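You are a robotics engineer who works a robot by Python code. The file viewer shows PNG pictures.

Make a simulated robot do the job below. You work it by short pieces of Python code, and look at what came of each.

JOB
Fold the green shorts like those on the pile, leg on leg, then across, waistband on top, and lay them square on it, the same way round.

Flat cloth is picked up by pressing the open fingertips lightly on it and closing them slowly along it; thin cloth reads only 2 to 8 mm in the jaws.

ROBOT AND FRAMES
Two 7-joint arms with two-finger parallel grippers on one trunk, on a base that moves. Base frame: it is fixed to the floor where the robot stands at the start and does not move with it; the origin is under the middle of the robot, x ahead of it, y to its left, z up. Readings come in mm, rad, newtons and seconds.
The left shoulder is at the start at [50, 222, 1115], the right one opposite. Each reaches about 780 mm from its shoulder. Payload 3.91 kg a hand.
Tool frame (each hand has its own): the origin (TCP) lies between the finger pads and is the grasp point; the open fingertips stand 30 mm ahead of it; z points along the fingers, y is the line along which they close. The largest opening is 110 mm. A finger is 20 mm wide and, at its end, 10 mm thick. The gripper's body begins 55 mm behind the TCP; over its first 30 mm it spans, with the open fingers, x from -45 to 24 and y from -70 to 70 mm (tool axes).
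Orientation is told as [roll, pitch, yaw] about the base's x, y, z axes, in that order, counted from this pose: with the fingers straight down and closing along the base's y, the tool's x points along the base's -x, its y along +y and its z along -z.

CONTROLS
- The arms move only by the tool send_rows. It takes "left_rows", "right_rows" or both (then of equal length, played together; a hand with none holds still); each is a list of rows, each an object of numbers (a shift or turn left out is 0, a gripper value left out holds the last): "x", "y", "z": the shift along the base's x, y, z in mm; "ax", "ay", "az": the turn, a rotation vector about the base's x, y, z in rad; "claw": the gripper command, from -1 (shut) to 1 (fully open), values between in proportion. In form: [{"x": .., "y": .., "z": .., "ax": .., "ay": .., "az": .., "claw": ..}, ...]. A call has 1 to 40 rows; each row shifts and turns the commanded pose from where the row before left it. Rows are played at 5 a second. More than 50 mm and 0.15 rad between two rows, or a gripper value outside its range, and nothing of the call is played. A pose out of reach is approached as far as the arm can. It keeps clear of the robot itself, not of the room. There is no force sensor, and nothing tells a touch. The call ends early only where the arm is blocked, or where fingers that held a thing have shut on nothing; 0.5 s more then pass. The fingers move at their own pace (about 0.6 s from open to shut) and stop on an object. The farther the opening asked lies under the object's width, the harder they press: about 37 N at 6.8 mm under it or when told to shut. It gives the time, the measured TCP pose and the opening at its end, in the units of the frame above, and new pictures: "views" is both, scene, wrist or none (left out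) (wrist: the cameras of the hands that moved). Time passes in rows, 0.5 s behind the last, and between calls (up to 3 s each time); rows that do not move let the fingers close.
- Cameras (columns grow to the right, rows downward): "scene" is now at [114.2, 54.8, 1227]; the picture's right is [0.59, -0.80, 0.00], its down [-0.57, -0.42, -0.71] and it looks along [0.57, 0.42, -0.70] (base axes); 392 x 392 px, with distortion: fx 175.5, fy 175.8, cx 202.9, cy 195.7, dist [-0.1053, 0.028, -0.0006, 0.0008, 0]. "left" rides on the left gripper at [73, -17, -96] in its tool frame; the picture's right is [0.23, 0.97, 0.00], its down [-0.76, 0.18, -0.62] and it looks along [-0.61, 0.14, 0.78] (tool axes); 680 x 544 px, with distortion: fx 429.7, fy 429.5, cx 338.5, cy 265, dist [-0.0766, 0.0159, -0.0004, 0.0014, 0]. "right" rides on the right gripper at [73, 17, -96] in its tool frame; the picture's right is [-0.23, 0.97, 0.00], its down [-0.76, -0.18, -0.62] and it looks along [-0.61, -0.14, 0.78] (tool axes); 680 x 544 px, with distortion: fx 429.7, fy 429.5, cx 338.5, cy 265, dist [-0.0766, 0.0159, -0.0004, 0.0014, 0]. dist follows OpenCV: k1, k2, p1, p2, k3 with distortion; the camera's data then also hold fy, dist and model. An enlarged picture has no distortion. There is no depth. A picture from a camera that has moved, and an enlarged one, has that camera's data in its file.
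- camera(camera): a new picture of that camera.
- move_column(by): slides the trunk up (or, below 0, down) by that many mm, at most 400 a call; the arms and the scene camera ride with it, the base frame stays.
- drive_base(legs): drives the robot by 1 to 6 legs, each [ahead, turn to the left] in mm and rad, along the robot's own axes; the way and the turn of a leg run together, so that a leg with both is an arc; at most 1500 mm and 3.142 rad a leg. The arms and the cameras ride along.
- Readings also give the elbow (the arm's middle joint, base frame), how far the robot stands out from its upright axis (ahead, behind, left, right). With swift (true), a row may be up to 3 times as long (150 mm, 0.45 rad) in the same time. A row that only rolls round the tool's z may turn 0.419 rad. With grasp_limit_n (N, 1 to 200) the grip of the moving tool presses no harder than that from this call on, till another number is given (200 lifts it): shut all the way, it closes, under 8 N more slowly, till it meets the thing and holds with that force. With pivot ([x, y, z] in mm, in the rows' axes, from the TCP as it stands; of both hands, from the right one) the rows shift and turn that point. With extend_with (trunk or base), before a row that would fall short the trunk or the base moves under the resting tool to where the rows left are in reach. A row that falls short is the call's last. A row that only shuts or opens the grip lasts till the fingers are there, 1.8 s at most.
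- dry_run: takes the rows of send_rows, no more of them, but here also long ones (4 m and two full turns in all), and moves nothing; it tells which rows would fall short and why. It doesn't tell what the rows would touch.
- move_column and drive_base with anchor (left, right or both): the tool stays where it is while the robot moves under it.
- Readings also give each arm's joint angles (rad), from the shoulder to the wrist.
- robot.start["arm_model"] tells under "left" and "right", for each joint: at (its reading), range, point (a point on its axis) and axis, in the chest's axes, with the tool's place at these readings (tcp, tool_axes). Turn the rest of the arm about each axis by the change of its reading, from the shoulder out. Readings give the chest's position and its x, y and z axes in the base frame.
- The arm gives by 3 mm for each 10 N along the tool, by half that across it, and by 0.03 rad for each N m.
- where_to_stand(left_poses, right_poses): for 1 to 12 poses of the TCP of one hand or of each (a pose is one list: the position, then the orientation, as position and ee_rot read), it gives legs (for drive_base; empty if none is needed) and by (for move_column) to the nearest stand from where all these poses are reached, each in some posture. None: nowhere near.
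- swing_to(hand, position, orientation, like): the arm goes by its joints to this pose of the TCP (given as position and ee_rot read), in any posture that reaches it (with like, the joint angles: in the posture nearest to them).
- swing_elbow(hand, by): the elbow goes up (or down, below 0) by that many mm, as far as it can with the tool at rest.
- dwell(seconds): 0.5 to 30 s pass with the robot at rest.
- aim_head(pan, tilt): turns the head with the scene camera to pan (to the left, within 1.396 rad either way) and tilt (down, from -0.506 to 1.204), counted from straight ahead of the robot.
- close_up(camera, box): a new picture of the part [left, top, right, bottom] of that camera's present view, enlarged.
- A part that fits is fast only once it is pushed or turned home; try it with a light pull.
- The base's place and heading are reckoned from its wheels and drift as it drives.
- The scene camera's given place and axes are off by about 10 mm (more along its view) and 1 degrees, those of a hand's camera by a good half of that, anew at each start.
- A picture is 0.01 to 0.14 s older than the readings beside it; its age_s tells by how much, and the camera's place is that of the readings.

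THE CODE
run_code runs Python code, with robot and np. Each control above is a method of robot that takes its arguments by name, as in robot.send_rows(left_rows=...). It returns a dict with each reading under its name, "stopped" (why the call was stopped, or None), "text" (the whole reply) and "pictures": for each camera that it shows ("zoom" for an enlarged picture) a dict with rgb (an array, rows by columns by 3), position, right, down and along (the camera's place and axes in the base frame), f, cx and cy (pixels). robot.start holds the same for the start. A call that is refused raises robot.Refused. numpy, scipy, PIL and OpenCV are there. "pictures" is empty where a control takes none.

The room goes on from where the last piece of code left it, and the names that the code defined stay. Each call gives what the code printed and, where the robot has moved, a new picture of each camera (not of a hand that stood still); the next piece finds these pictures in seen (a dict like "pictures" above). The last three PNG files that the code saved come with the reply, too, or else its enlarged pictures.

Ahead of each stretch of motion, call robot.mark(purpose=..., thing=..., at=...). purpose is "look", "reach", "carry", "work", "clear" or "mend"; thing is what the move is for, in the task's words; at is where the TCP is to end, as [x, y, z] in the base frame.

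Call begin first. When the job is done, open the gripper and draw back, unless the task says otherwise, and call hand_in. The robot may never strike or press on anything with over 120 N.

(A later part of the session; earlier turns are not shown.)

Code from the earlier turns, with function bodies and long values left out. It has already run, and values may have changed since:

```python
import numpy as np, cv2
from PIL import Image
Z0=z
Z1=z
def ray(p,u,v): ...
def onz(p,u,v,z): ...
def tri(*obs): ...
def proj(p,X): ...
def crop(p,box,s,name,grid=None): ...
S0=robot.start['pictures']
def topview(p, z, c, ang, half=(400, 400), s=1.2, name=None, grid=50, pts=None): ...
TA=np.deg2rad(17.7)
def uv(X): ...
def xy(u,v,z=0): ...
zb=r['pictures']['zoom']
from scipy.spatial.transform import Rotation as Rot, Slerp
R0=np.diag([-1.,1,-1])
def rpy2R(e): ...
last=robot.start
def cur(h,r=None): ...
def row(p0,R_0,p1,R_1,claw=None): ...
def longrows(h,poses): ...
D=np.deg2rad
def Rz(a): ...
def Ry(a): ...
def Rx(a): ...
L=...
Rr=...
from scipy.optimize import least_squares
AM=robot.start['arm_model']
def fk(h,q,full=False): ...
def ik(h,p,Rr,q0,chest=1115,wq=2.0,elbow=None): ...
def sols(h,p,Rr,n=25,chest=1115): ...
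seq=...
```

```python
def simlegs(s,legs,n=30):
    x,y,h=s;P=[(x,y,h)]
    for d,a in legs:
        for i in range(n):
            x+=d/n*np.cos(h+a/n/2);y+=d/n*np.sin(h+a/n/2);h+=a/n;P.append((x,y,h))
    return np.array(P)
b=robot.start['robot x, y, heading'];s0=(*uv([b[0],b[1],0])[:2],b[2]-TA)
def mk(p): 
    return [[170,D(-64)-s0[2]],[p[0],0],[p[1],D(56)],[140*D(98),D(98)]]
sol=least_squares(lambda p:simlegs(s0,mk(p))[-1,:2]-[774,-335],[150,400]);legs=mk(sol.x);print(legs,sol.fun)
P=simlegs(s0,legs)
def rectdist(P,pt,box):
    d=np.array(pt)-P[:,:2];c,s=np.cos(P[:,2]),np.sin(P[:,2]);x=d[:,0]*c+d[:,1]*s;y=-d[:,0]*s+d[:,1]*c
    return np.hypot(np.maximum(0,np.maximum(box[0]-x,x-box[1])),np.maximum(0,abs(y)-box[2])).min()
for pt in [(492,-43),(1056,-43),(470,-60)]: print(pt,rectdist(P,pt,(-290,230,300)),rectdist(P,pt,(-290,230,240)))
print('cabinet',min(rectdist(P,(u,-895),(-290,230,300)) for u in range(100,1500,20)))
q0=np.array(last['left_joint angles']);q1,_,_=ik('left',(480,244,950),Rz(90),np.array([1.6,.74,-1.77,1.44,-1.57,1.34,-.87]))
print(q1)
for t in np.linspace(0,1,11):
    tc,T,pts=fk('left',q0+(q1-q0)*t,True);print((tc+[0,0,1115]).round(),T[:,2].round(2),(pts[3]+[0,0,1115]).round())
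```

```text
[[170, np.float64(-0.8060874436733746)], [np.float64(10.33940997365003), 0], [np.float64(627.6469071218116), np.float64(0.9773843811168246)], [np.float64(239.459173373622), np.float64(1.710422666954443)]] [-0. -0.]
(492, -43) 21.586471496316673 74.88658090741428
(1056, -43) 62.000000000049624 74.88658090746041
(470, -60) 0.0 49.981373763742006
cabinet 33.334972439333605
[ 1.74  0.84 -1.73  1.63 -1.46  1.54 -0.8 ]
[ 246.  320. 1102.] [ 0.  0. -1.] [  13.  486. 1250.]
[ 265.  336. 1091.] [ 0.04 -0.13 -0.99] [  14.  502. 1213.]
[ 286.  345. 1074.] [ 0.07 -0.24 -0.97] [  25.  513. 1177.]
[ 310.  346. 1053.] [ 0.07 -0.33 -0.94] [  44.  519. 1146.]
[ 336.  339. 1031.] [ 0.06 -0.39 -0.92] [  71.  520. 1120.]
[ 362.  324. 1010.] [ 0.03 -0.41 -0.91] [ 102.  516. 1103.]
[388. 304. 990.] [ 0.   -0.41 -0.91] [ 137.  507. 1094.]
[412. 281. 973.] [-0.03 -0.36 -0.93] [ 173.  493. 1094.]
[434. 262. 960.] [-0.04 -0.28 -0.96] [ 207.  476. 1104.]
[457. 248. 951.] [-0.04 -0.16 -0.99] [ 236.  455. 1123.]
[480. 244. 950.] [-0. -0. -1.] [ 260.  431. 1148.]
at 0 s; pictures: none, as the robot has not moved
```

```python
best=[]
for h1 in (-64,-72,-80):
  for L1 in (120,170):
    for h2 in (-8,5,20):
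      for Rf in (90,120,150):
        mk=lambda p:[[L1,D(h1)-s0[2]],[p[0],0],[p[1],D(h2-h1)],[Rf*D(90-h2),D(90-h2)]]
        sol=least_squares(lambda p:simlegs(s0,mk(p),12)[-1,:2]-[774,-350],[150,400])
        if sol.x.min()<0: continue
        P=simlegs(s0,mk(sol.x))
        c=[rectdist(P,(492,-43),(-290,230,300)),rectdist(P,(1056,-43),(-290,230,300)),min(rectdist(P,(u,-895),(-290,230,300)) for u in range(100,1500,20))]
        best.append((min(c),np.round(c),h1,L1,h2,Rf,np.array(mk(sol.x))))
best.sort(key=lambda b:-b[0])
for b in best[:6]: print(b[1:6],b[6].tolist())
```

```text
(array([51., 77., 59.]), -72, 120, 20, 90) [[120.0, -0.9457137838329209], [51.60942729525708, 0.0], [769.1103522985743, 1.6057029118347832], [109.95574287564276, 1.2217304763960306]]
(array([46., 77., 59.]), -64, 120, 5, 90) [[120.0, -0.8060874436733746], [28.4816753053131, 0.0], [725.1479255202061, 1.2042771838760873], [133.5176877775662, 1.4835298641951802]]
(array([46., 77., 59.]), -64, 120, 20, 90) [[120.0, -0.8060874436733746], [141.66541214703912, 0.0], [669.850376320743, 1.4660765716752369], [109.95574287564276, 1.2217304763960306]]
(array([55., 77., 36.]), -80, 120, 20, 120) [[120.0, -1.0853401239924674], [17.558335045720558, 0.0], [814.5427469627344, 1.7453292519943295], [146.60765716752368, 1.2217304763960306]]
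(array([55., 77., 36.]), -72, 120, 20, 120) [[120.0, -0.9457137838329209], [98.88273317575464, 0.0], [726.4797245863278, 1.6057029118347832], [146.60765716752368, 1.2217304763960306]]
(array([46., 77., 36.]), -64, 120, 20, 120) [[120.0, -0.8060874436733746], [191.80066097377946, 0.0], [620.5801984303896, 1.4660765716752369], [146.60765716752368, 1.2217304763960306]]
at 0 s; pictures: none, as the robot has not moved
```

```python
robot.mark(purpose='reach',thing='green shorts (drive to the open side of the table)',at=xy(762,54,1105).round().tolist())
r=robot.drive_base(legs=best[0][6].tolist());print(r['text']);last=r
if not r['stopped']:
    robot.mark(purpose='look',thing='green shorts and pile',at=[float(v) for v in r['right_position']])
    r=robot.aim_head(pan=0.0,tilt=1.0);print(r['text']);last=r
```

```text
t: 10.4
left_position: [466.6, 19.8, 1101.4]
left_ee_rot: [0.0, -0.002, 1.915]
left_opening: 109.9
left_joint angles: [0.414, 2.042, 0.119, 2.281, -0.874, 1.674, -2.466]
left_elbow: [388.0, -255.0, 1248.0]
right_position: [702.9, 272.5, 1105.3]
right_ee_rot: [0.0, -0.002, 1.913]
right_opening: 109.9
right_joint angles: [2.033, 0.187, -1.559, 1.471, 2.016, -1.709, 1.318]
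right_elbow: [987.0, 280.0, 1247.0]
trunk travel left (down, up): [-357.0, 126.0]
robot x, y, heading: [848.0, -103.2, 1.913]
stands out: [450.0, 290.0, 560.0, 310.0]
chest position: [850.6, -103.7, 1114.7]
chest axes: [[-0.3368, 0.9416, 0.0], [-0.9416, -0.3368, 0.0002], [0.0002, 0.0, 1.0]]
head pan, tilt: [0.637, 0.78]
cut short: leg 3
t: 11.8
left_position: [466.4, 19.7, 1101.3]
left_ee_rot: [0.0, -0.002, 1.915]
left_opening: 109.9
left_joint angles: [0.414, 2.042, 0.119, 2.281, -0.874, 1.674, -2.466]
left_elbow: [388.0, -255.0, 1248.0]
right_position: [702.6, 272.3, 1105.2]
right_ee_rot: [0.0, -0.002, 1.913]
right_opening: 109.9
right_joint angles: [2.033, 0.187, -1.559, 1.471, 2.016, -1.709, 1.319]
right_elbow: [987.0, 280.0, 1247.0]
trunk travel left (down, up): [-357.0, 126.0]
robot x, y, heading: [848.0, -103.2, 1.913]
stands out: [450.0, 290.0, 560.0, 310.0]
chest position: [850.5, -103.7, 1114.7]
chest axes: [[-0.337, 0.9415, 0.0], [-0.9415, -0.337, 0.0], [0.0, 0.0, 1.0]]
head pan, tilt: [-0.002, 0.998]
at 12 s; pictures: scene, right, left
```

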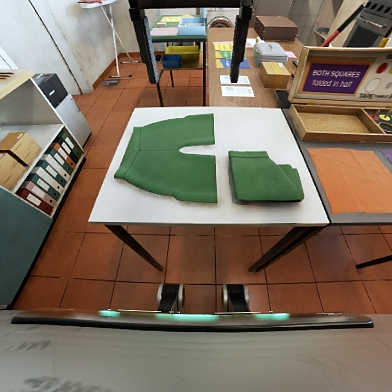

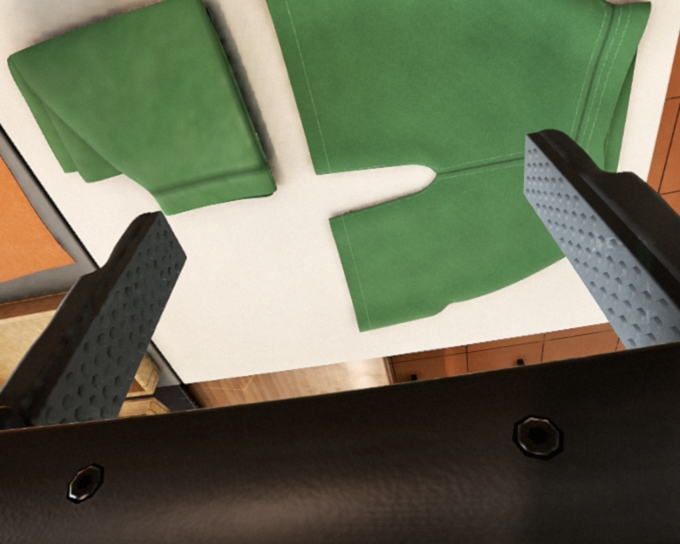

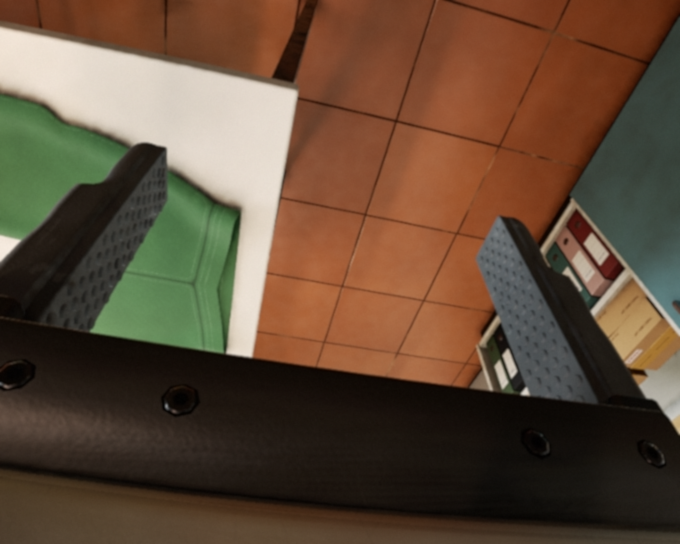

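```python
S1=dict(seen)
r=robot.close_up(camera='scene',box=[80,60,340,320]);ZA=r['pictures']['zoom']
r=robot.close_up(camera='scene',box=[108,100,228,220]);ZS=r['pictures']['zoom']
r=robot.close_up(camera='scene',box=[222,132,312,222]);ZP=r['pictures']['zoom']
r=robot.close_up(camera='right',box=[0,0,300,240]);ZRP=r['pictures']['zoom']
crop(ZA,[0,0,392,392],2.5,'a.png',20);crop(ZP,[0,0,392,392],2.5,'b.png',20);crop(ZRP,[0,0,680,544],1.5,'c.png',20)
```

```text
at 12 s; pictures: a.png, b.png, c.png
```

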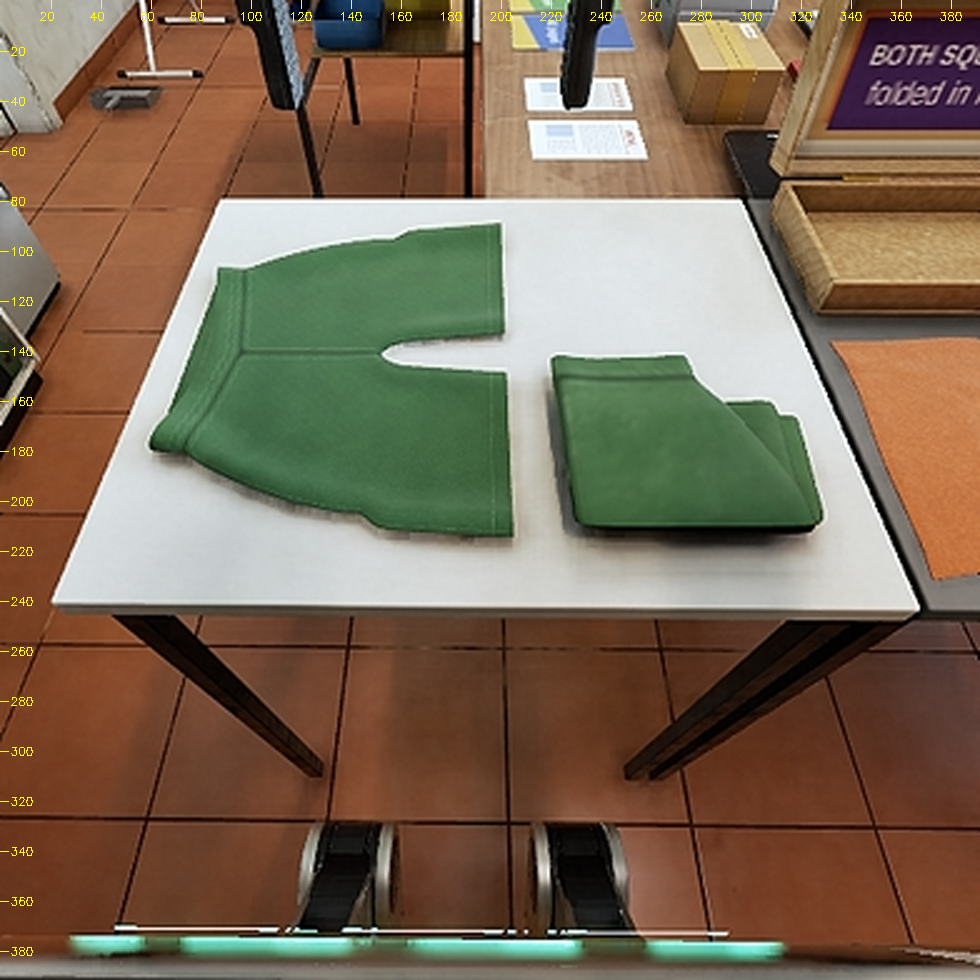

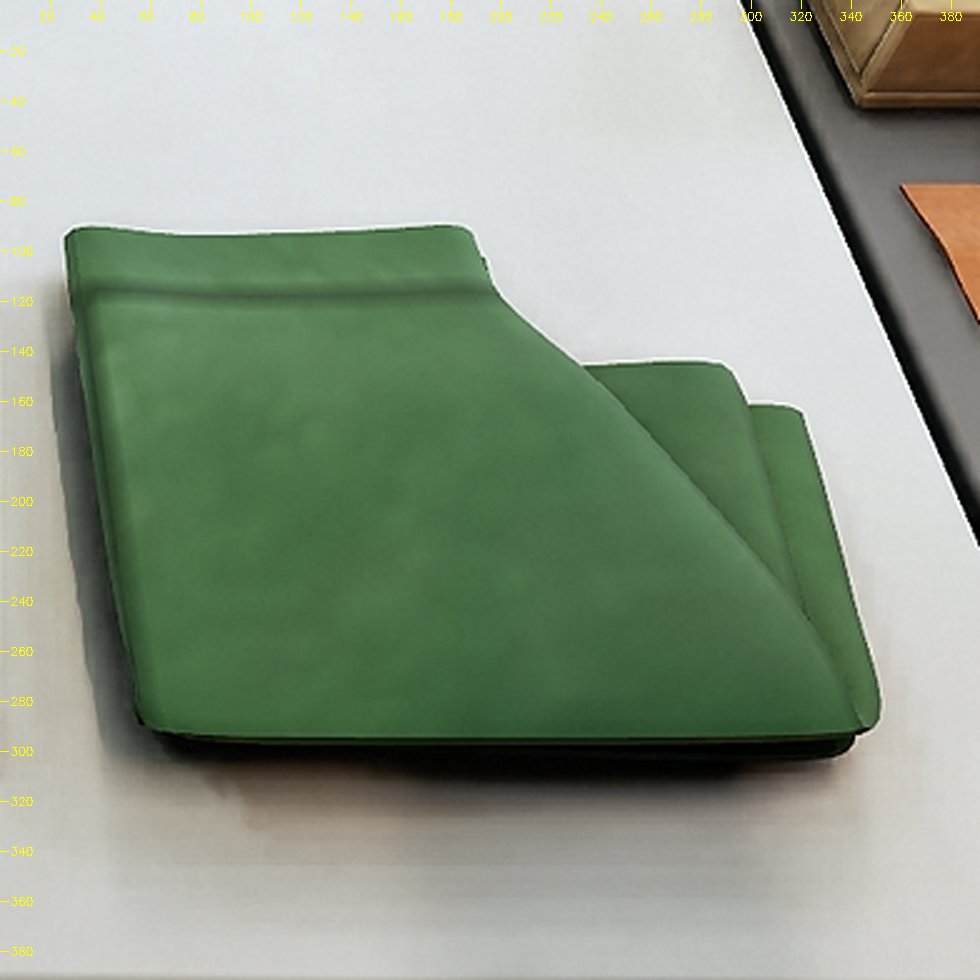

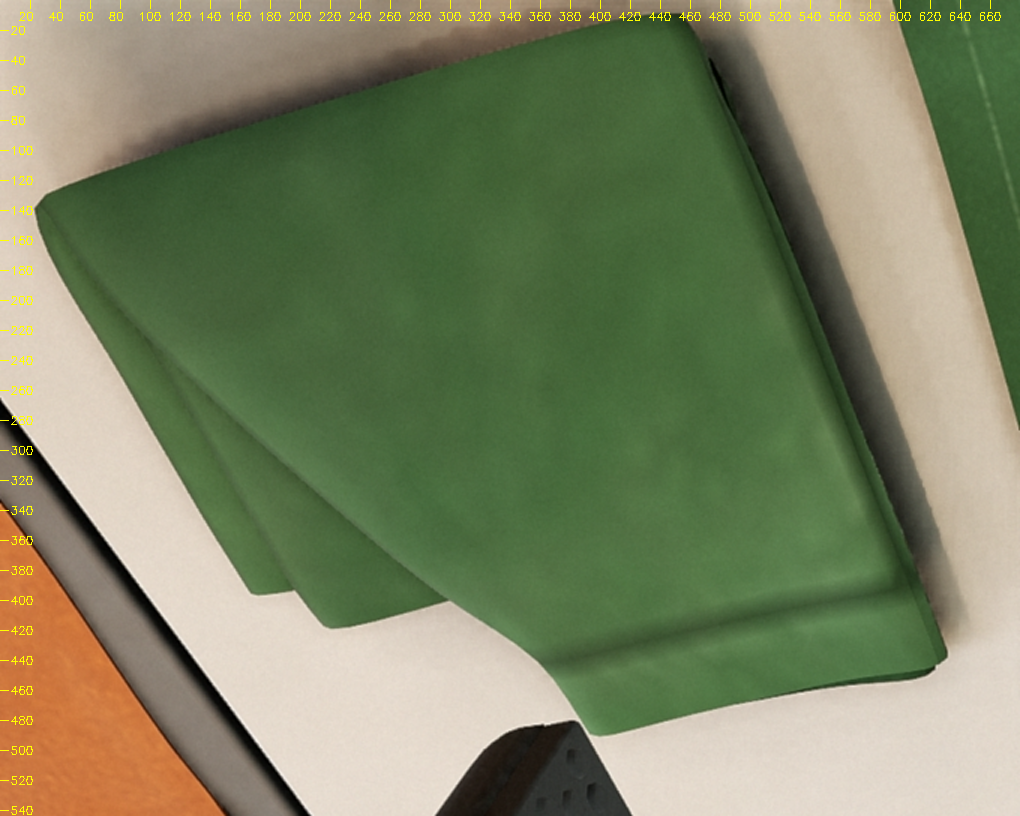

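```python
WO=np.array([848.0,-103.2,0]);WA=1.913
ex=np.array([np.cos(WA),np.sin(WA),0]);ey=np.array([-np.sin(WA),np.cos(WA),0])
def W(X): X=np.array(X,float)-WO; return np.array([X@ex,X@ey,X[2]]).round(1)
def B(x,y,z): return WO+x*ex+y*ey+np.array([0,0,z])
def tw(n,*o):
    X,e=tri(*o);print(n,W(X),e);return W(X)
print('cam',W(ZA['position']),W(S1['right']['position']),W(S1['left']['position']))
R1_,L1_=S1['right'],S1['left']
tw('table near-left',(ZA,21,241),(L1_,297,91))
tw('table far-right',(ZA,297,79.5),(R1_,183,383))
tw('far hem outer',(ZA,200,88.5),(R1_,360,331))
tw('far hem inner',(ZA,201,132.5),(R1_,329,219))
tw('near hem inner',(ZA,202,148.5),(R1_,315,174))
tw('crotch',(ZA,152,141),(R1_,437,175))
tw('near waist corner',(ZA,60,177),(R1_,650,3),(L1_,240,210))
tw('waist seam centre',(ZA,96,140),(L1_,194,283))
tw('pile waist left',(ZP,28,91),(ZRP,620,449))
tw('pile waist right',(ZP,186,90),(ZRP,396,488))
tw('pile hem1',(ZP,290,145),(ZRP,217,417))
tw('pile hem2',(ZP,319,163),(ZRP,168,395))
tw('pile fold right',(ZP,349,288),(ZRP,25,137))
tw('pile fold left',(ZP,57,289),(ZRP,455,12))
tw('pile band seam right',(ZP,198,117),(ZRP,364,445))
for n,(u,v) in dict(legL=(128,309),legR=(250,310)).items(): print(n,W(onz(ZA,u,v,0)))
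for n,(u,v) in dict(wLo=(119.5,352),wLi=(159,352),wRi=(212.5,352),wRo=(251,352),front=(140,329)).items(): print(n,W(onz(ZA,u,v,75)),W(onz(ZA,u,v,110)))
for n,(u,v) in dict(nl=(21,241),nr=(367,243),fr=(297,79.5),fl=(87,79.5)).items(): print(n,W(onz(ZA,u,v,817)))
print('chest edge',[W(onz(S1['scene'],200,312,z)) for z in (1150,1100,1000,817)])
```

```text
cam [ 116.5   -2.1 1208.3] [ 329.1   27.8 1202.2] [ 170.4  301.9 1197.4]
table near-left [291.9 292.4 809.9] [2.7, 2.7]
table far-right [ 800.5 -325.6  814.7] [2.3, 2.3]
far hem outer [726.7 -39.2 833.1] [2.5, 2.5]
far hem inner [559.4 -37.  828. ] [1.7, 1.7]
near hem inner [506.3 -37.4 829.2] [1.6, 1.6]
crotch [536.9  76.3 823.3] [2.1, 2.1]
near waist corner [421.7 255.6 824.9] [7.3, 2.5, 7.1]
waist seam centre [545.7 208.4 810.7] [5.8, 5.8]
pile waist left [510.6 -79.1 843.9] [0.1, 0.1]
pile waist right [ 505.2 -188.1  848. ] [2.8, 2.8]
pile hem1 [ 455.2 -249.6  844.7] [2.9, 2.9]
pile hem2 [ 442.1 -266.8  841.3] [3.0, 3.0]
pile fold right [ 339.7 -250.4  846.6] [4.0, 4.0]
pile fold left [339.8 -80.3 847.3] [1.9, 1.9]
pile band seam right [ 483.1 -193.7  843.6] [2.6, 2.6]
legL [313.5 265.2   0. ]
legR [ 309.2 -303.4    0. ]
wLo [140.9 262.1  75. ] [140.1 253.9 110. ]
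wLi [140.9 103.5  75. ] [140.1 100.2 110. ]
wRi [ 140.9 -111.4   75. ] [ 140.1 -108.   110. ]
wRo [ 140.8 -266.    75. ] [ 140.1 -257.8  110. ]
front [223.2 188.2  75. ] [220.  182.3 110. ]
nl [291.6 287.2 817. ]
nr [ 287.8 -320.6  817. ]
fr [ 799.5 -326.5  817. ]
fl [799.5 283.2 817. ]
chest edge [array([ 114.5,   -1.3, 1150. ]), array([ 112.8,   -0.6, 1100. ]), array([ 109.4,    0.9, 1000. ]), array([103.1,   3.6, 817. ])]
at 12 s; pictures: none, as the robot has not moved
```

```python
def toolpts(r,h,P):
    p,R=cur(h,r);T=R.as_matrix()@R0
    return p+np.array(P,float)@T.T
tips=[[10,-55,30],[-10,-55,30],[10,55,30],[-10,55,30]]
for h in ('right','left'):
    print(h,proj(S1[h],toolpts(last,h,tips)).round(1).tolist())
print('scene',proj(ZA,toolpts(last,'right',tips)).round(1).tolist())
ims=[]
for h,bs in (('right',[[130,195,210,275],[500,120,580,200]]),('left',[[115,135,195,215],[460,205,540,285]])):
    for b in bs:
        crop(S1[h],b,6,'t.png',10);ims.append(np.array(Image.open('t.png')))
Image.fromarray(np.vstack([np.hstack(ims[:2]),np.hstack(ims[2:])])).save('a.png')
crop(S1['right'],[160,0,680,420],2,'b.png',20)
crop(S1['left'],[0,0,520,380],2,'c.png',20)
```

```text
right [[178.8, 213.3], [202.5, 257.6], [502.7, 144.3], [502.9, 198.7]]
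left [[170.5, 145.6], [170.7, 200.1], [496.5, 213.3], [472.9, 257.9]]
scene [[223.9, 57.0], [222.3, 47.9], [122.6, 57.0], [125.1, 47.9]]
at 12 s; pictures: a.png, b.png, c.png
```

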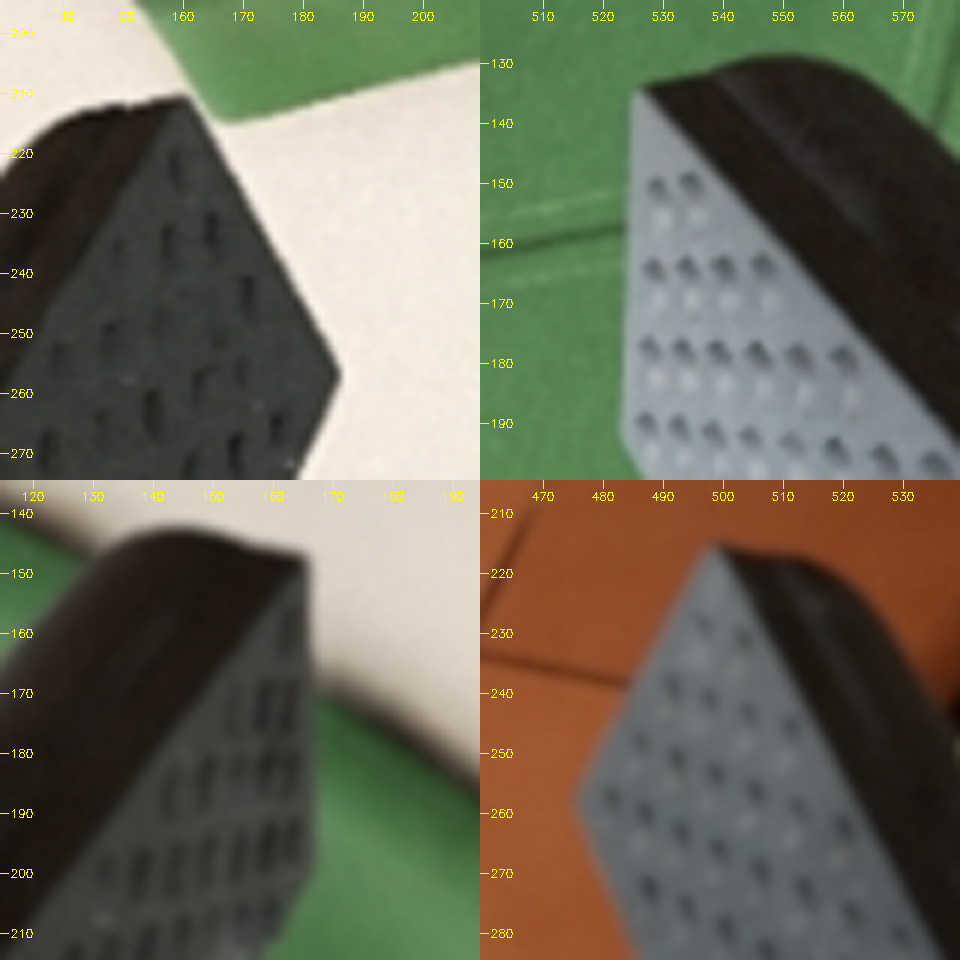

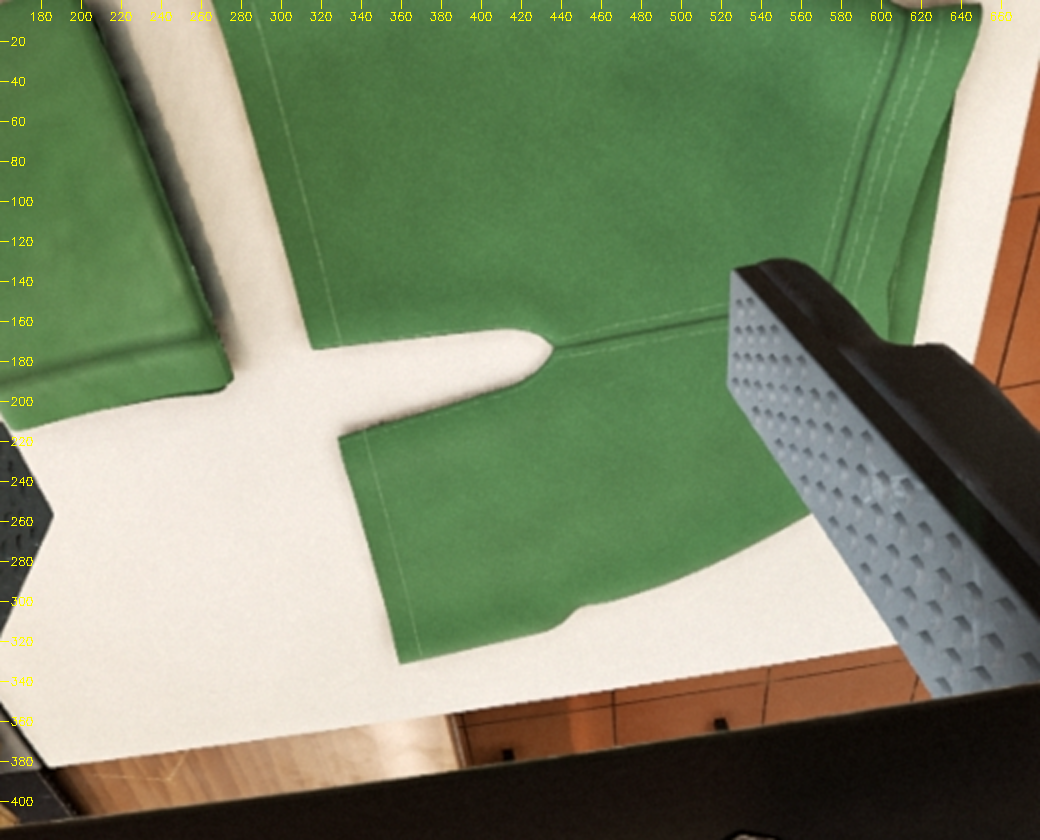

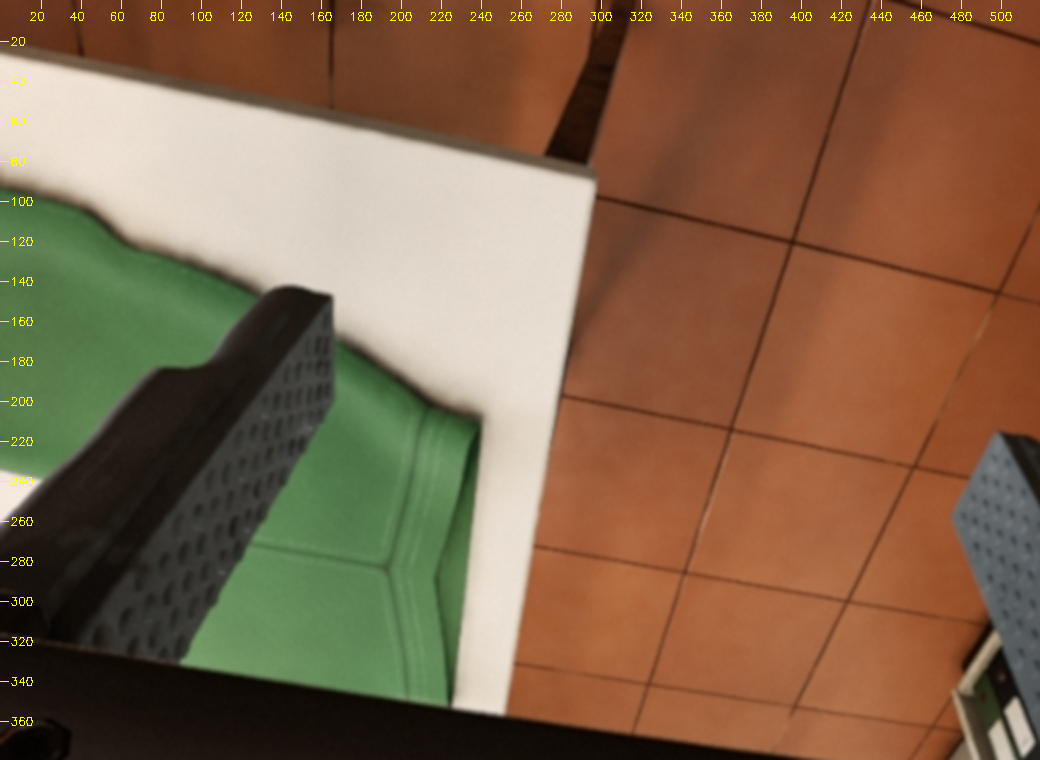

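```python
r=robot.close_up(camera='scene',box=[140,30,260,100]);ZF=r['pictures']['zoom']
crop(ZF,[0,150,392,330],2.6,'a.png',20)
crop(S0['right'],[0,0,600,400],1.8,'b.png',20)
crop(ZS,[0,0,392,392],2.6,'c.png',20)
print(proj(ZF,toolpts(last,'right',tips)).round(1).tolist())
```

```text
[[290.4, 291.9], [287.1, 272.2], [69.6, 291.9], [75.0, 272.2]]
at 12 s; pictures: a.png, b.png, c.png
```

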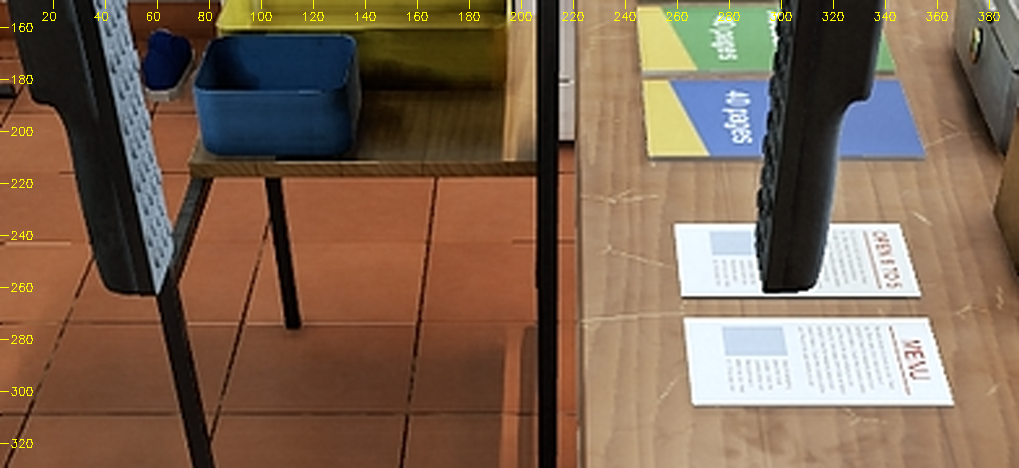

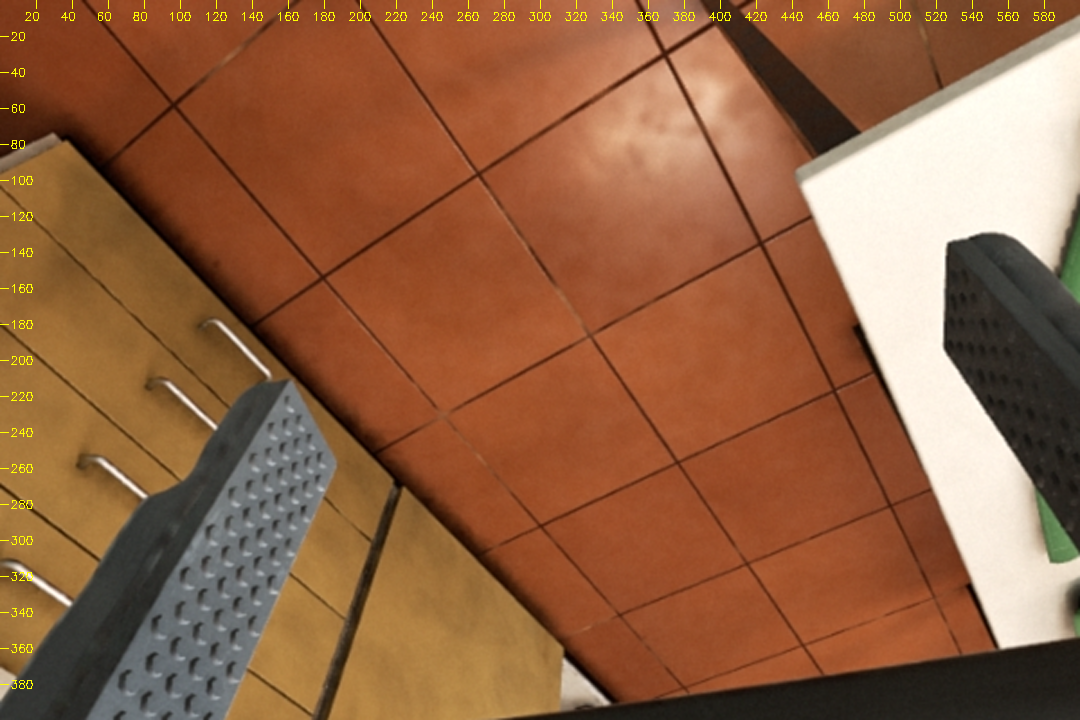

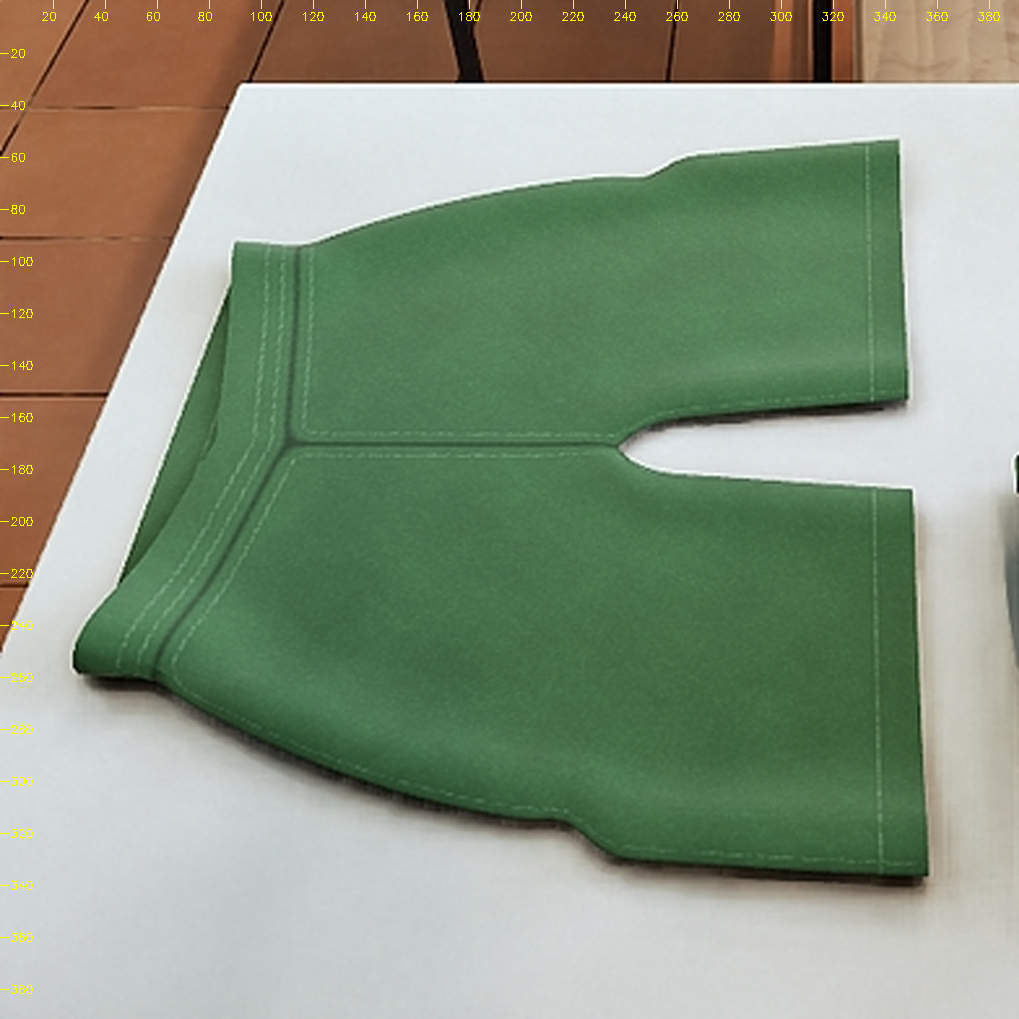

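```python
def corr(p,c,odo=None):
    M=np.array([p['right'],p['down'],p['along']],float).T
    M2=M@Rot.from_rotvec(c[3:6]).as_matrix();pos=np.array(p['position'],float)+M@c[:3]
    if odo is not None:
        Q=Rot.from_euler('z',odo[2]).as_matrix();M2=Q@M2;pos=Q@(pos-WO)+WO+[odo[0],odo[1],0]
    q=dict(p);q.update(position=pos,right=M2[:,0],down=M2[:,1],along=M2[:,2]);return q
V={'Z0':(Z0,'scene',0),'Z1':(Z1,'scene',0),'zb':(zb,'scene',0),'L0':(S0['left'],'left',0),'R0':(S0['right'],'right',0),
   'ZA':(ZA,'scene',1),'ZS':(ZS,'scene',1),'ZP':(ZP,'scene',1),'ZF':(ZF,'scene',1),'L1':(S1['left'],'left',1),'R1':(S1['right'],'right',1),'ZRP':(ZRP,'right',1)}
floor=[('R0',p) for p in [(96.7,57.3),(179.5,153.4),(265.6,96.2),(369.5,29.5),(246.2,229),(327.8,185.6),(422.3,134.5),(300.6,291.7),(376.7,255.6),(463.4,216.2),(344.5,341.2),(414.5,312.8),(494,280.6),(445.6,357.8),(519,331.2)]]
floor+=[('L1',p) for p in [(396,120),(498,146),(365.5,214),(457,232.5),(342,286),(423,300),(323.5,341),(397,352.5)]]
floor+=[('ZA',p) for p in [(139.1,257.9),(201.1,258.7),(264.3,259.1),(201.9,329.5),(275.5,329.9),(349.9,330.3),(59.5,327.1),(131.5,327.9),(328.7,259.9),(78.7,257.1)]]
floor+=[('zb',(a/2-.5,b/2-.5)) for a,b in [(466,373),(402,560),(627,640),(659,430),(209,487),(35,428),(300,322)]]
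fidx=[np.round((uv(onz(V[k][0],*p,0))[:2]-[205,-110])/325) for k,p in floor]
tabl={'A':[('Z0',(27.5,220.5)),('L0',(571.5,179.5)),('ZS',(92,31.7))],
      'B':[('Z0',(336,297)),('R0',(444,102)),('ZA',(21,240.5)),('L1',(297.5,89))],
      'C':[('Z0',(353,113.5)),('ZA',(367,243))],
      'D':[('Z0',(166.5,88.5)),('ZA',(296.5,79.5)),('R1',(183,383))]}
feat={'hemFO':[('ZS',(345.3,53.2)),('R1',(359.5,331))],'hemFI':[('ZS',(348.5,153)),('R1',(328.5,218.3))],'hemNI':[('ZS',(350.3,187.5)),('R1',(315.3,174))],
      'crotch':[('ZS',(237,171)),('R1',(436.5,174)),('Z0',(211,179.5)),('L0',(335,336))],
      'seam':[('ZS',(111,170)),('L1',(193,283)),('Z0',(189,220.5)),('L0',(324.5,262.5))],
      'pWL':[('ZP',(28,91)),('ZRP',(620,449))],'pWR':[('ZP',(186,90)),('ZRP',(396,488)),('Z1',(107,160))],
      'pH1':[('ZP',(290,145)),('ZRP',(217,417)),('Z1',(176,143))],'pH2':[('ZP',(319,163)),('ZRP',(168,395))],'pS':[('ZP',(198,117)),('ZRP',(364,445)),('Z1',(139,162))]}
tipobs=[('R1','right',t,p) for t,p in zip(tips,[(160.5,210.5),(186.5,257),(525.5,134),(523,192)])]+[('L1','left',t,p) for t,p in zip(tips,[(165.5,146.5),(166.5,200),(498.5,215),(475,258)])]
tipobs+=[('ZF','right',[10,-55,30],(293,262)),('ZF','right',[10,55,30],(60.5,262.5))]
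last1=last
X0=[tri(*[(V[k][0],*p) for k,p in o])[0] for o in list(tabl.values())+list(feat.values())]
x0=np.concatenate([np.zeros(21),[205,-110,325,325,0,817],np.concatenate([X[:2] for X in X0[:4]]),np.concatenate(X0[4:])])
def res(x,show=False):
    C={'scene':x[0:6],'left':x[6:12],'right':x[12:18]};odo=x[18:21];g=x[21:26];zt=x[26]
    P={k:corr(p,C[c],odo if s else None) for k,(p,c,s) in V.items()};e=[]
    def add(k,X,p,sig,n='',PP=None):
        d=(proj(PP or P[k],X)[0]-p)/P[k]['f']*430/sig;e.extend(d)
        if show and np.abs(d).max()>2:print(n,k,p,d)
    for (k,p),ij in zip(floor,fidx):
        a=g[:2]+ij*g[2:4];add(k,Rot.from_euler('z',g[4]).apply(xy(a[0],a[1],0)),p,1.0,'floor')
    for i,(n,o) in enumerate(tabl.items()):
        for k,p in o:add(k,[*x[27+2*i:29+2*i],zt],p,1.2,n)
    for i,(n,o) in enumerate(feat.items()):
        for k,p in o:add(k,x[35+3*i:38+3*i],p,1.2,n)
    for k,h,t,p in tipobs: add(k,toolpts(last1,h,t),p,1.5,'tip',corr(V[k][0],C[V[k][1]]))
    e+=list(x[0:6]/[10,10,20,.018,.018,.018])+list(x[6:12]/[6,6,12,.01,.01,.01])+list(x[12:18]/[6,6,12,.01,.01,.01])+list(odo/[30,30,.05])
    return np.array(e)
s=least_squares(res,x0,loss='soft_l1',f_scale=1.5,x_scale='jac');x=s.x;e=res(x,True)
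print('rms',e.std());np.set_printoptions(precision=4)
print(x[:18].reshape(3,6),x[18:27]);np.set_printoptions(precision=2)
CAL={'scene':x[0:6],'left':x[6:12],'right':x[12:18]};odo=x[18:21];ZT=x[26]
def un(X): return W(Rot.from_euler('z',-odo[2]).apply(np.array(X)-WO-[odo[0],odo[1],0])+WO)
for i,n in enumerate(tabl):print(n,un([*x[27+2*i:29+2*i],ZT]))
for i,n in enumerate(feat):print(n,un(x[35+3*i:38+3*i]))
print('sd zt',np.sqrt(np.linalg.inv(s.jac.T@s.jac)[26,26]))
```

```text
floor ZA (201.9, 329.5) [ 2.53 -1.53]
floor ZA (328.7, 259.9) [-2.95  0.4 ]
tip R1 (523, 192) [-0.24  2.07]
rms 0.6193421755364468
[[ 5.2584  8.8273 12.8776  0.0066 -0.0119 -0.005 ]
 [ 0.0322 -1.4894  2.5867 -0.0059  0.0018 -0.0016]
 [-0.5069 -0.674  15.7554  0.0007  0.0043 -0.009 ]] [   2.8711    7.7465   -0.021   212.6281 -118.8404  320.9828  321.0508    0.0101  798.0211]
A [815.4 292.  798. ]
B [293.8 292.6 798. ]
C [ 294.6 -323.   798. ]
D [ 814.8 -324.7  798. ]
hemFO [742.7 -38.3 812.6]
hemFI [574.4 -38.7 803.1]
hemNI [520.1 -38.9 805.7]
crotch [548.1  77.9 801.5]
seam [547.2 208.8 803.4]
pWL [525.2 -82.4 820.4]
pWR [ 521.4 -194.3  823.1]
pH1 [ 470.9 -258.8  818.7]
pH2 [ 456.5 -275.3  817.2]
pS [ 496.1 -198.2  822.5]
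sd zt 1.4281595896450712
at 12 s; pictures: none, as the robot has not moved
```

```python
def C_(p,cam): return corr(p,CAL[cam])
def tv(p,cam,z,cx,cy,half=(260,320),s=1.6,name='a.png',grid=50):
    # top view in the stand's frame, labels absolute
    q=C_(p,cam);im=topview(q,z,B(cx,cy,0),WA,half,s,None,grid=None).copy();ov=im.copy();H,Wd=im.shape[:2]
    for g in range(int(np.ceil((cx-half[0])/grid))*grid,int(cx+half[0])+1,grid):
        y=int((cx+half[0]-g)*s);cv2.line(ov,(0,y),(Wd,y),(0,0,255),1)
        for I in (im,ov):cv2.putText(I,str(g),(2,y-2),0,.45,(255,0,0),1)
    for g in range(int(np.ceil((cy-half[1])/grid))*grid,int(cy+half[1])+1,grid):
        x_=int((cy+half[1]-g)*s);cv2.line(ov,(x_,0),(x_,H),(0,0,255),1)
        for I in (im,ov):cv2.putText(I,str(g),(x_+2,12),0,.45,(255,0,0),1)
    im=cv2.addWeighted(im,.75,ov,.25,0)
    if name:Image.fromarray(im).save(name)
    return im
def at(p,cam,u,v,z): return W(onz(C_(p,cam),u,v,z))
tv(ZS,'scene',803,550,110,(240,200),2,'a.png')
tv(S1['right'],'right',803,550,0,(240,320),1.6,'b.png')
tv(ZP,'scene',821,440,-180,(130,140),3,'c.png')
for n,(u,v) in dict(wFar=(90,92.5),wFarSeam=(115,94),wNear=(29,258),wNearSeam=(59,260),hemFO=(345.3,53.2),hemNO=(356.5,336),notchF=(265,59.5),notchN=(238,329)).items(): print(n,at(ZS,'scene',u,v,803),at(ZS,'scene',u,v,810))
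```

```text
wFar [678.8 261.5 803. ] [668.7 256.7 810. ]
wFarSeam [676.  231.5 803. ] [665.9 227.2 810. ]
wNear [430.4 259.8 803. ] [424.7 255.  810. ]
wNearSeam [428.2 231.3 803. ] [422.6 227.  810. ]
hemFO [758.5 -39.5 803. ] [747.  -38.9 810. ]
hemNO [348.5 -39.4 803. ] [344.4 -38.8 810. ]
notchF [745.1  59.9 803. ] [733.8  58.7 810. ]
notchN [354.8  60.1 803. ] [350.5  58.9 810. ]
at 12 s; pictures: a.png, b.png, c.png
```

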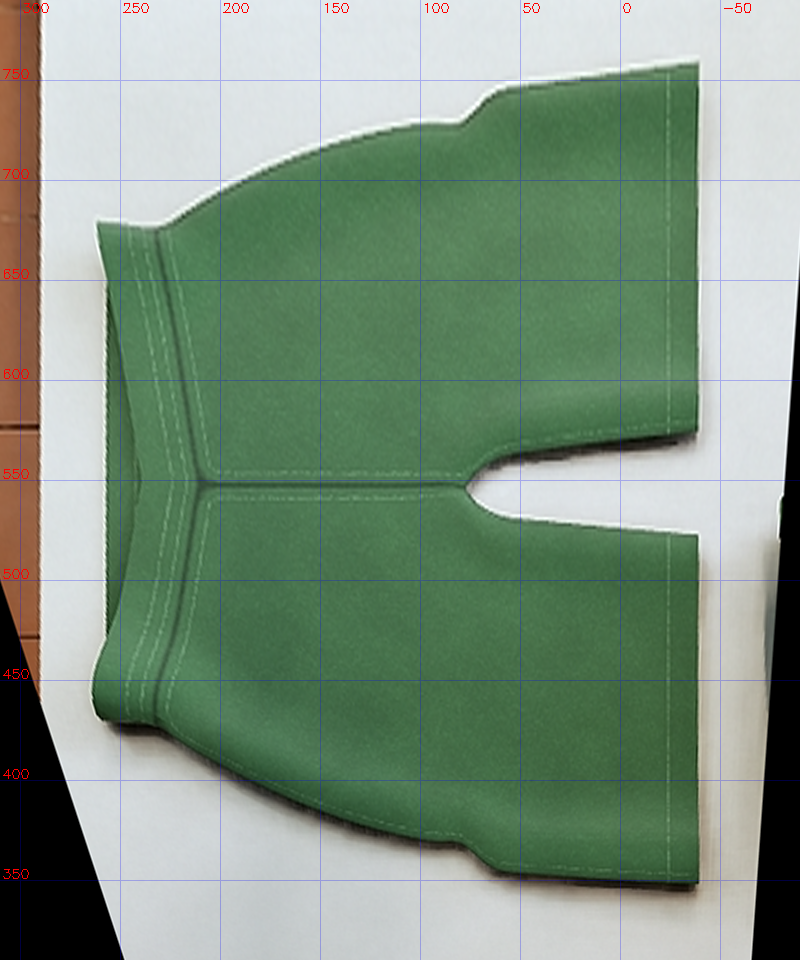

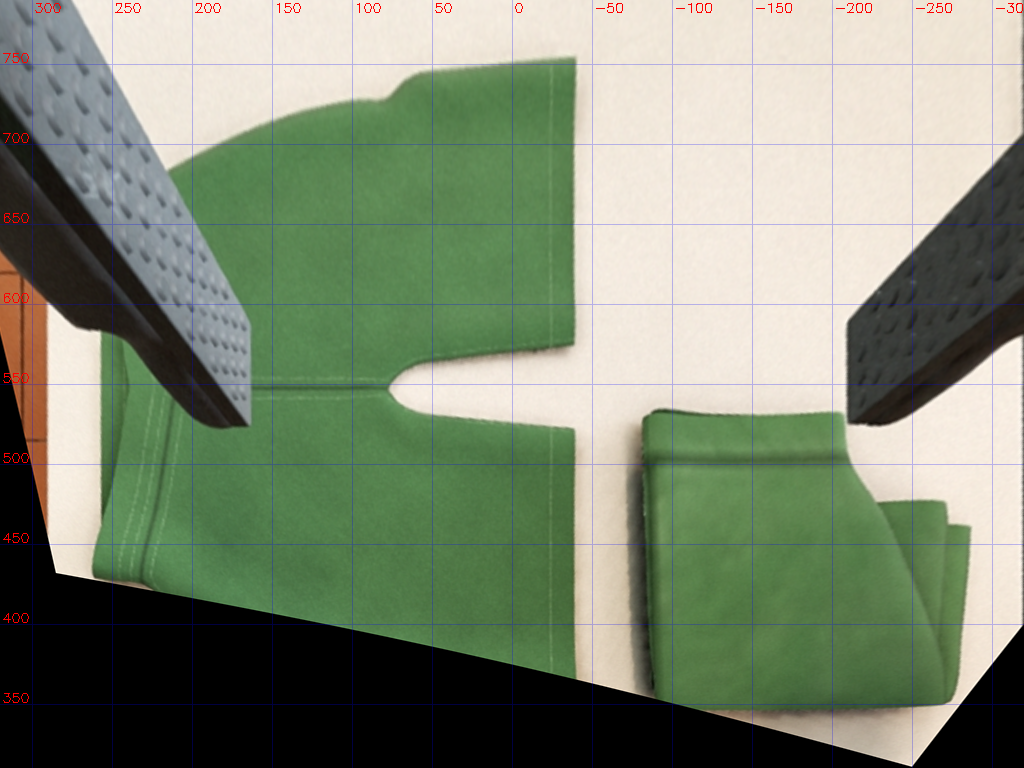

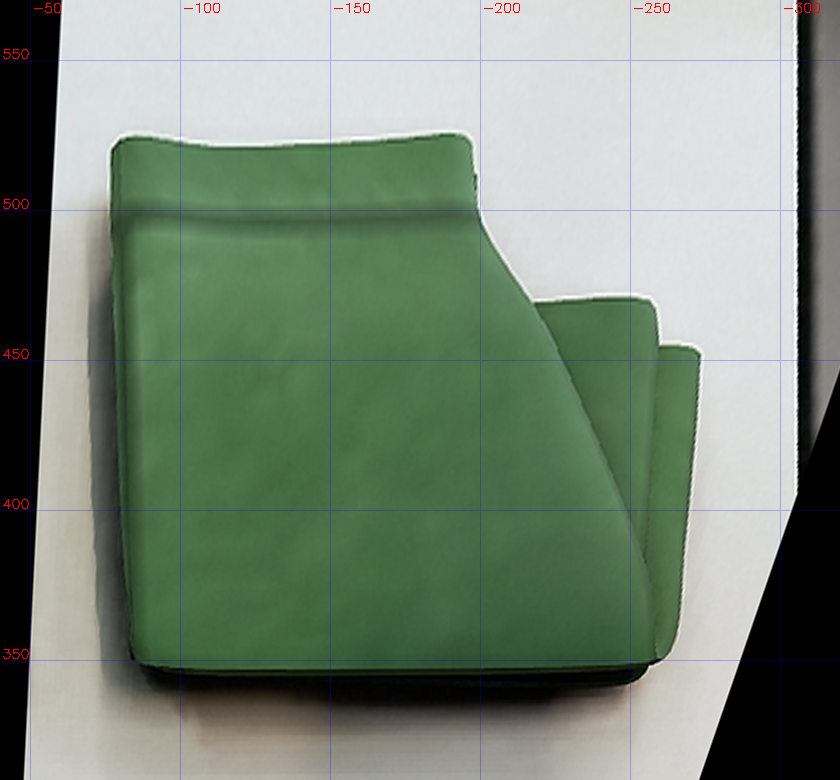

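```python
for n,(u,v) in dict(legLin=(129,309),legLout=(123,310.5),legR=(250,311)).items(): print(n,at(ZA,'scene',u,v,0))
for n,(u,v) in dict(wLo=(119.5,352),wLi=(159,352),wRi=(212.5,352),wRo=(251,352),front=(140,329)).items(): print(n,at(ZA,'scene',u,v,80))
RW=Rot.from_euler('z',WA)
def poseW(h,r=None):
    p,R=cur(h,r);X=p-WO;return np.array([X@ex,X@ey,X[2]]),RW.inv()*R
def toB(p,R): return B(*p),RW*R
def tipz(R): return R.apply([0,0,-1.])       # finger direction
def tcp(tip,R): return np.array(tip,float)-30*tipz(R)
def claw(mm): return float(np.clip(mm/55-1,-1,1))
def inrobot(p,R,base):
    Q=Rot.from_euler('z',-base[2]);return Q.apply(np.array(p,float)-[base[0],base[1],0]),Q*R
A=simlegs((0,0,0),[[98,D(13)]])[-1];print(A)
for h,p,q0 in (('left',(652,240,828),[1.6,.5,-1.77,.8,-1.57,1.34,-.87]),('right',(732,-20,828),[1.47,-.13,-1.73,.47,1.66,-1.41,-.98])):
    for z in (828,900):
        pr,Rr_=inrobot((p[0],p[1],z),Rz(90),A);q,ep,er=ik(h,pr,Rr_,np.array(q0));print(h,pr,q,ep,er,fk(h,q,True)[2][3])
g=(255*(Z1['rgb']/255.)**0.45).astype(np.uint8);Image.fromarray(cv2.resize(g[120:300,40:340],None,fx=3.4,fy=3.4,interpolation=cv2.INTER_CUBIC)).save('a.png')
```

```text
legLin [316.1 263.5   0. ]
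legLout [309.4 290.3   0. ]
legR [ 312.8 -293.1    0. ]
wLo [144.5 261.   80. ]
wLi [146.2 104.9  80. ]
wRi [ 148.4 -106.1   80. ]
wRo [ 149.9 -257.5   80. ]
front [226.3 189.1  80. ]
[97.16 11.07  0.23]
left [592.12  98.25 828.  ] [ 1.45  0.11 -1.74  0.69 -1.51  1.36 -1.22] 0.024531484237840233 5.632925031765396e-05 [345.46 236.49 -38.95]
left [592.12  98.25 900.  ] [ 1.58  0.16 -1.71  0.78 -1.47  1.48 -1.18] 0.01527118204363009 4.246359699824816e-05 [347.16 248.97  -0.76]
right [ 611.58 -173.08  828.  ] [ 1.45  0.2  -1.74  0.59  1.66 -1.36 -0.95] 0.01780525131804854 3.925335451228032e-05 [ 343.01 -261.73  -39.76]
right [ 611.58 -173.08  900.  ] [ 1.57  0.25 -1.72  0.69  1.69 -1.48 -0.91] 0.022327337712023075 4.373166767930625e-05 [ 343.3  -276.72   -1.63]
at 12 s; pictures: a.png
```

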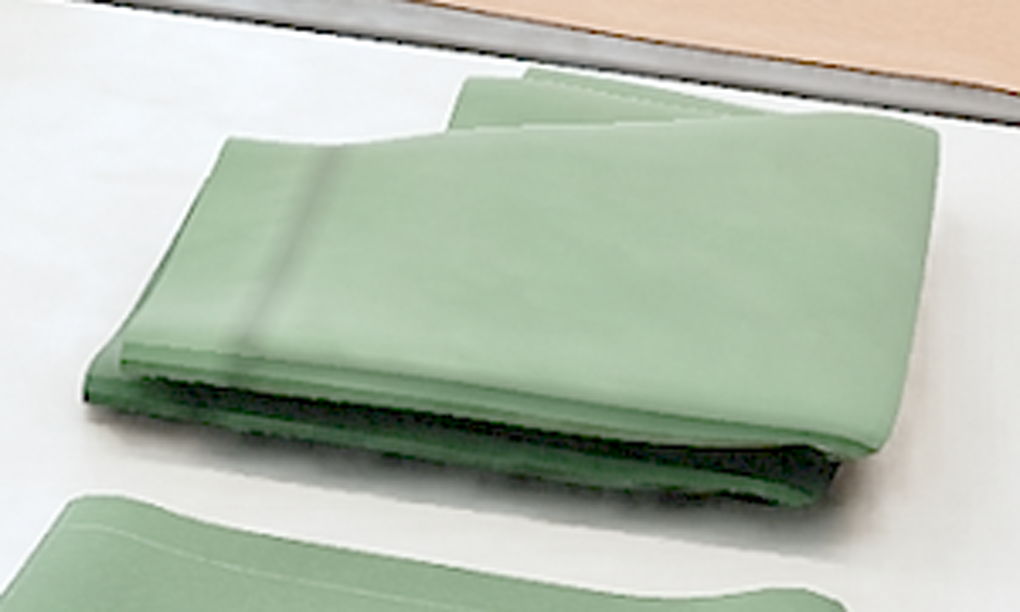

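```python
def show(r):
    global last
    last=r
    for h in ('left','right'):
        p,R=poseW(h,r);print(h,p.round(1),np.rad2deg(R.as_euler('xyz')).round(1),'open',r[h+'_opening'],r[h+'_joint angles'])
    b=r['robot x, y, heading'];print('t',r['t'],'base',W([b[0],b[1],0])[:2],round(np.rad2deg(b[2]-WA),2),'chest z',r['chest position'][2],'stopped',r['stopped'])
    known=('t:','left_','right_','trunk','robot x','stands','chest','head')
    for l in r['text'].split('\n'):
        if not l.startswith(known):print('>>',l)
CMD={}
def sync(*hs):
    for h in hs or ('left','right'): CMD[h]=poseW(h)
def mkrows(h,path):
    p,R=toB(*CMD[h]);o=[]
    for q,Q,c in path:
        q,Q=toB(np.array(q,float),Q);o.append(row(p,R,q,Q,None if c is None else claw(c)));p,R=q,Q
    return o
def play(left=None,right=None,dry=False,**kw):
    a={}
    if left is not None:a['left_rows']=mkrows('left',left)
    if right is not None:a['right_rows']=mkrows('right',right)
    if dry:
        t=robot.dry_run(**a)['text']
        for k,v in a.items():print(k,len(v),'max step',max(np.linalg.norm([w['x'],w['y'],w['z']]) for w in v).round(1),max(np.linalg.norm([w['ax'],w['ay'],w['az']]) for w in v).round(3))
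        print(t);return t
    r=robot.send_rows(**a,**kw);show(r)
    for h,pa in (('left',left),('right',right)):
        if pa is not None:
            CMD[h]=(np.array(pa[-1][0],float),pa[-1][1]);print(h,'meas-cmd',(poseW(h)[0]-CMD[h][0]).round(1))
    return r
from scipy.interpolate import PchipInterpolator,CubicSpline
def curve(h,keys,n,ts=None,op=None,ease=.5,start=None):
    # smooth path from the commanded pose through keys [(p,R)], n rows
    K=[start or CMD[h]]+list(keys);P=np.array([k[0] for k in K],float)
    if ts is None:
        d=[max(np.linalg.norm(P[i+1]-P[i]),250*(K[i+1][1]*K[i][1].inv()).magnitude(),1) for i in range(len(K)-1)];ts=np.r_[0,np.cumsum(d)]/sum(d)
    f=PchipInterpolator(ts,P);sl=Slerp(ts,Rot.concatenate([k[1] for k in K]));o=[]
    for i in range(1,n+1):
        t=i/n;t=float(np.clip((1-ease)*t+ease*(3*t*t-2*t**3),0,1))
        o.append((f(t),sl(t),None if op is None else op[0]+(op[1]-op[0])*min(1,i/n*1.3)))
    return o
def mark(p,t,X): robot.mark(purpose=p,thing=t,at=B(*X).round().tolist())
mark('reach','green shorts: far waist and hem corners',(732,-20,890))
r=robot.drive_base(legs=[[98,float(D(13))]]);show(r);SA=r['pictures']['scene']
```

```text
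left [ 262.9  376.8 1101.4] [ 0.  -0.1 13.2] open 109.9 [0.408, 2.044, 0.122, 2.279, -0.874, 1.674, -2.466]
right [ 486.2  113.2 1105.2] [-0.  -0.1 13. ] open 109.9 [2.033, 0.187, -1.559, 1.471, 2.014, -1.709, 1.319]
t 13.3 base [98.3  8.9] 12.95 chest z 1114.7 stopped None
at 13 s; pictures: scene, right, left
```

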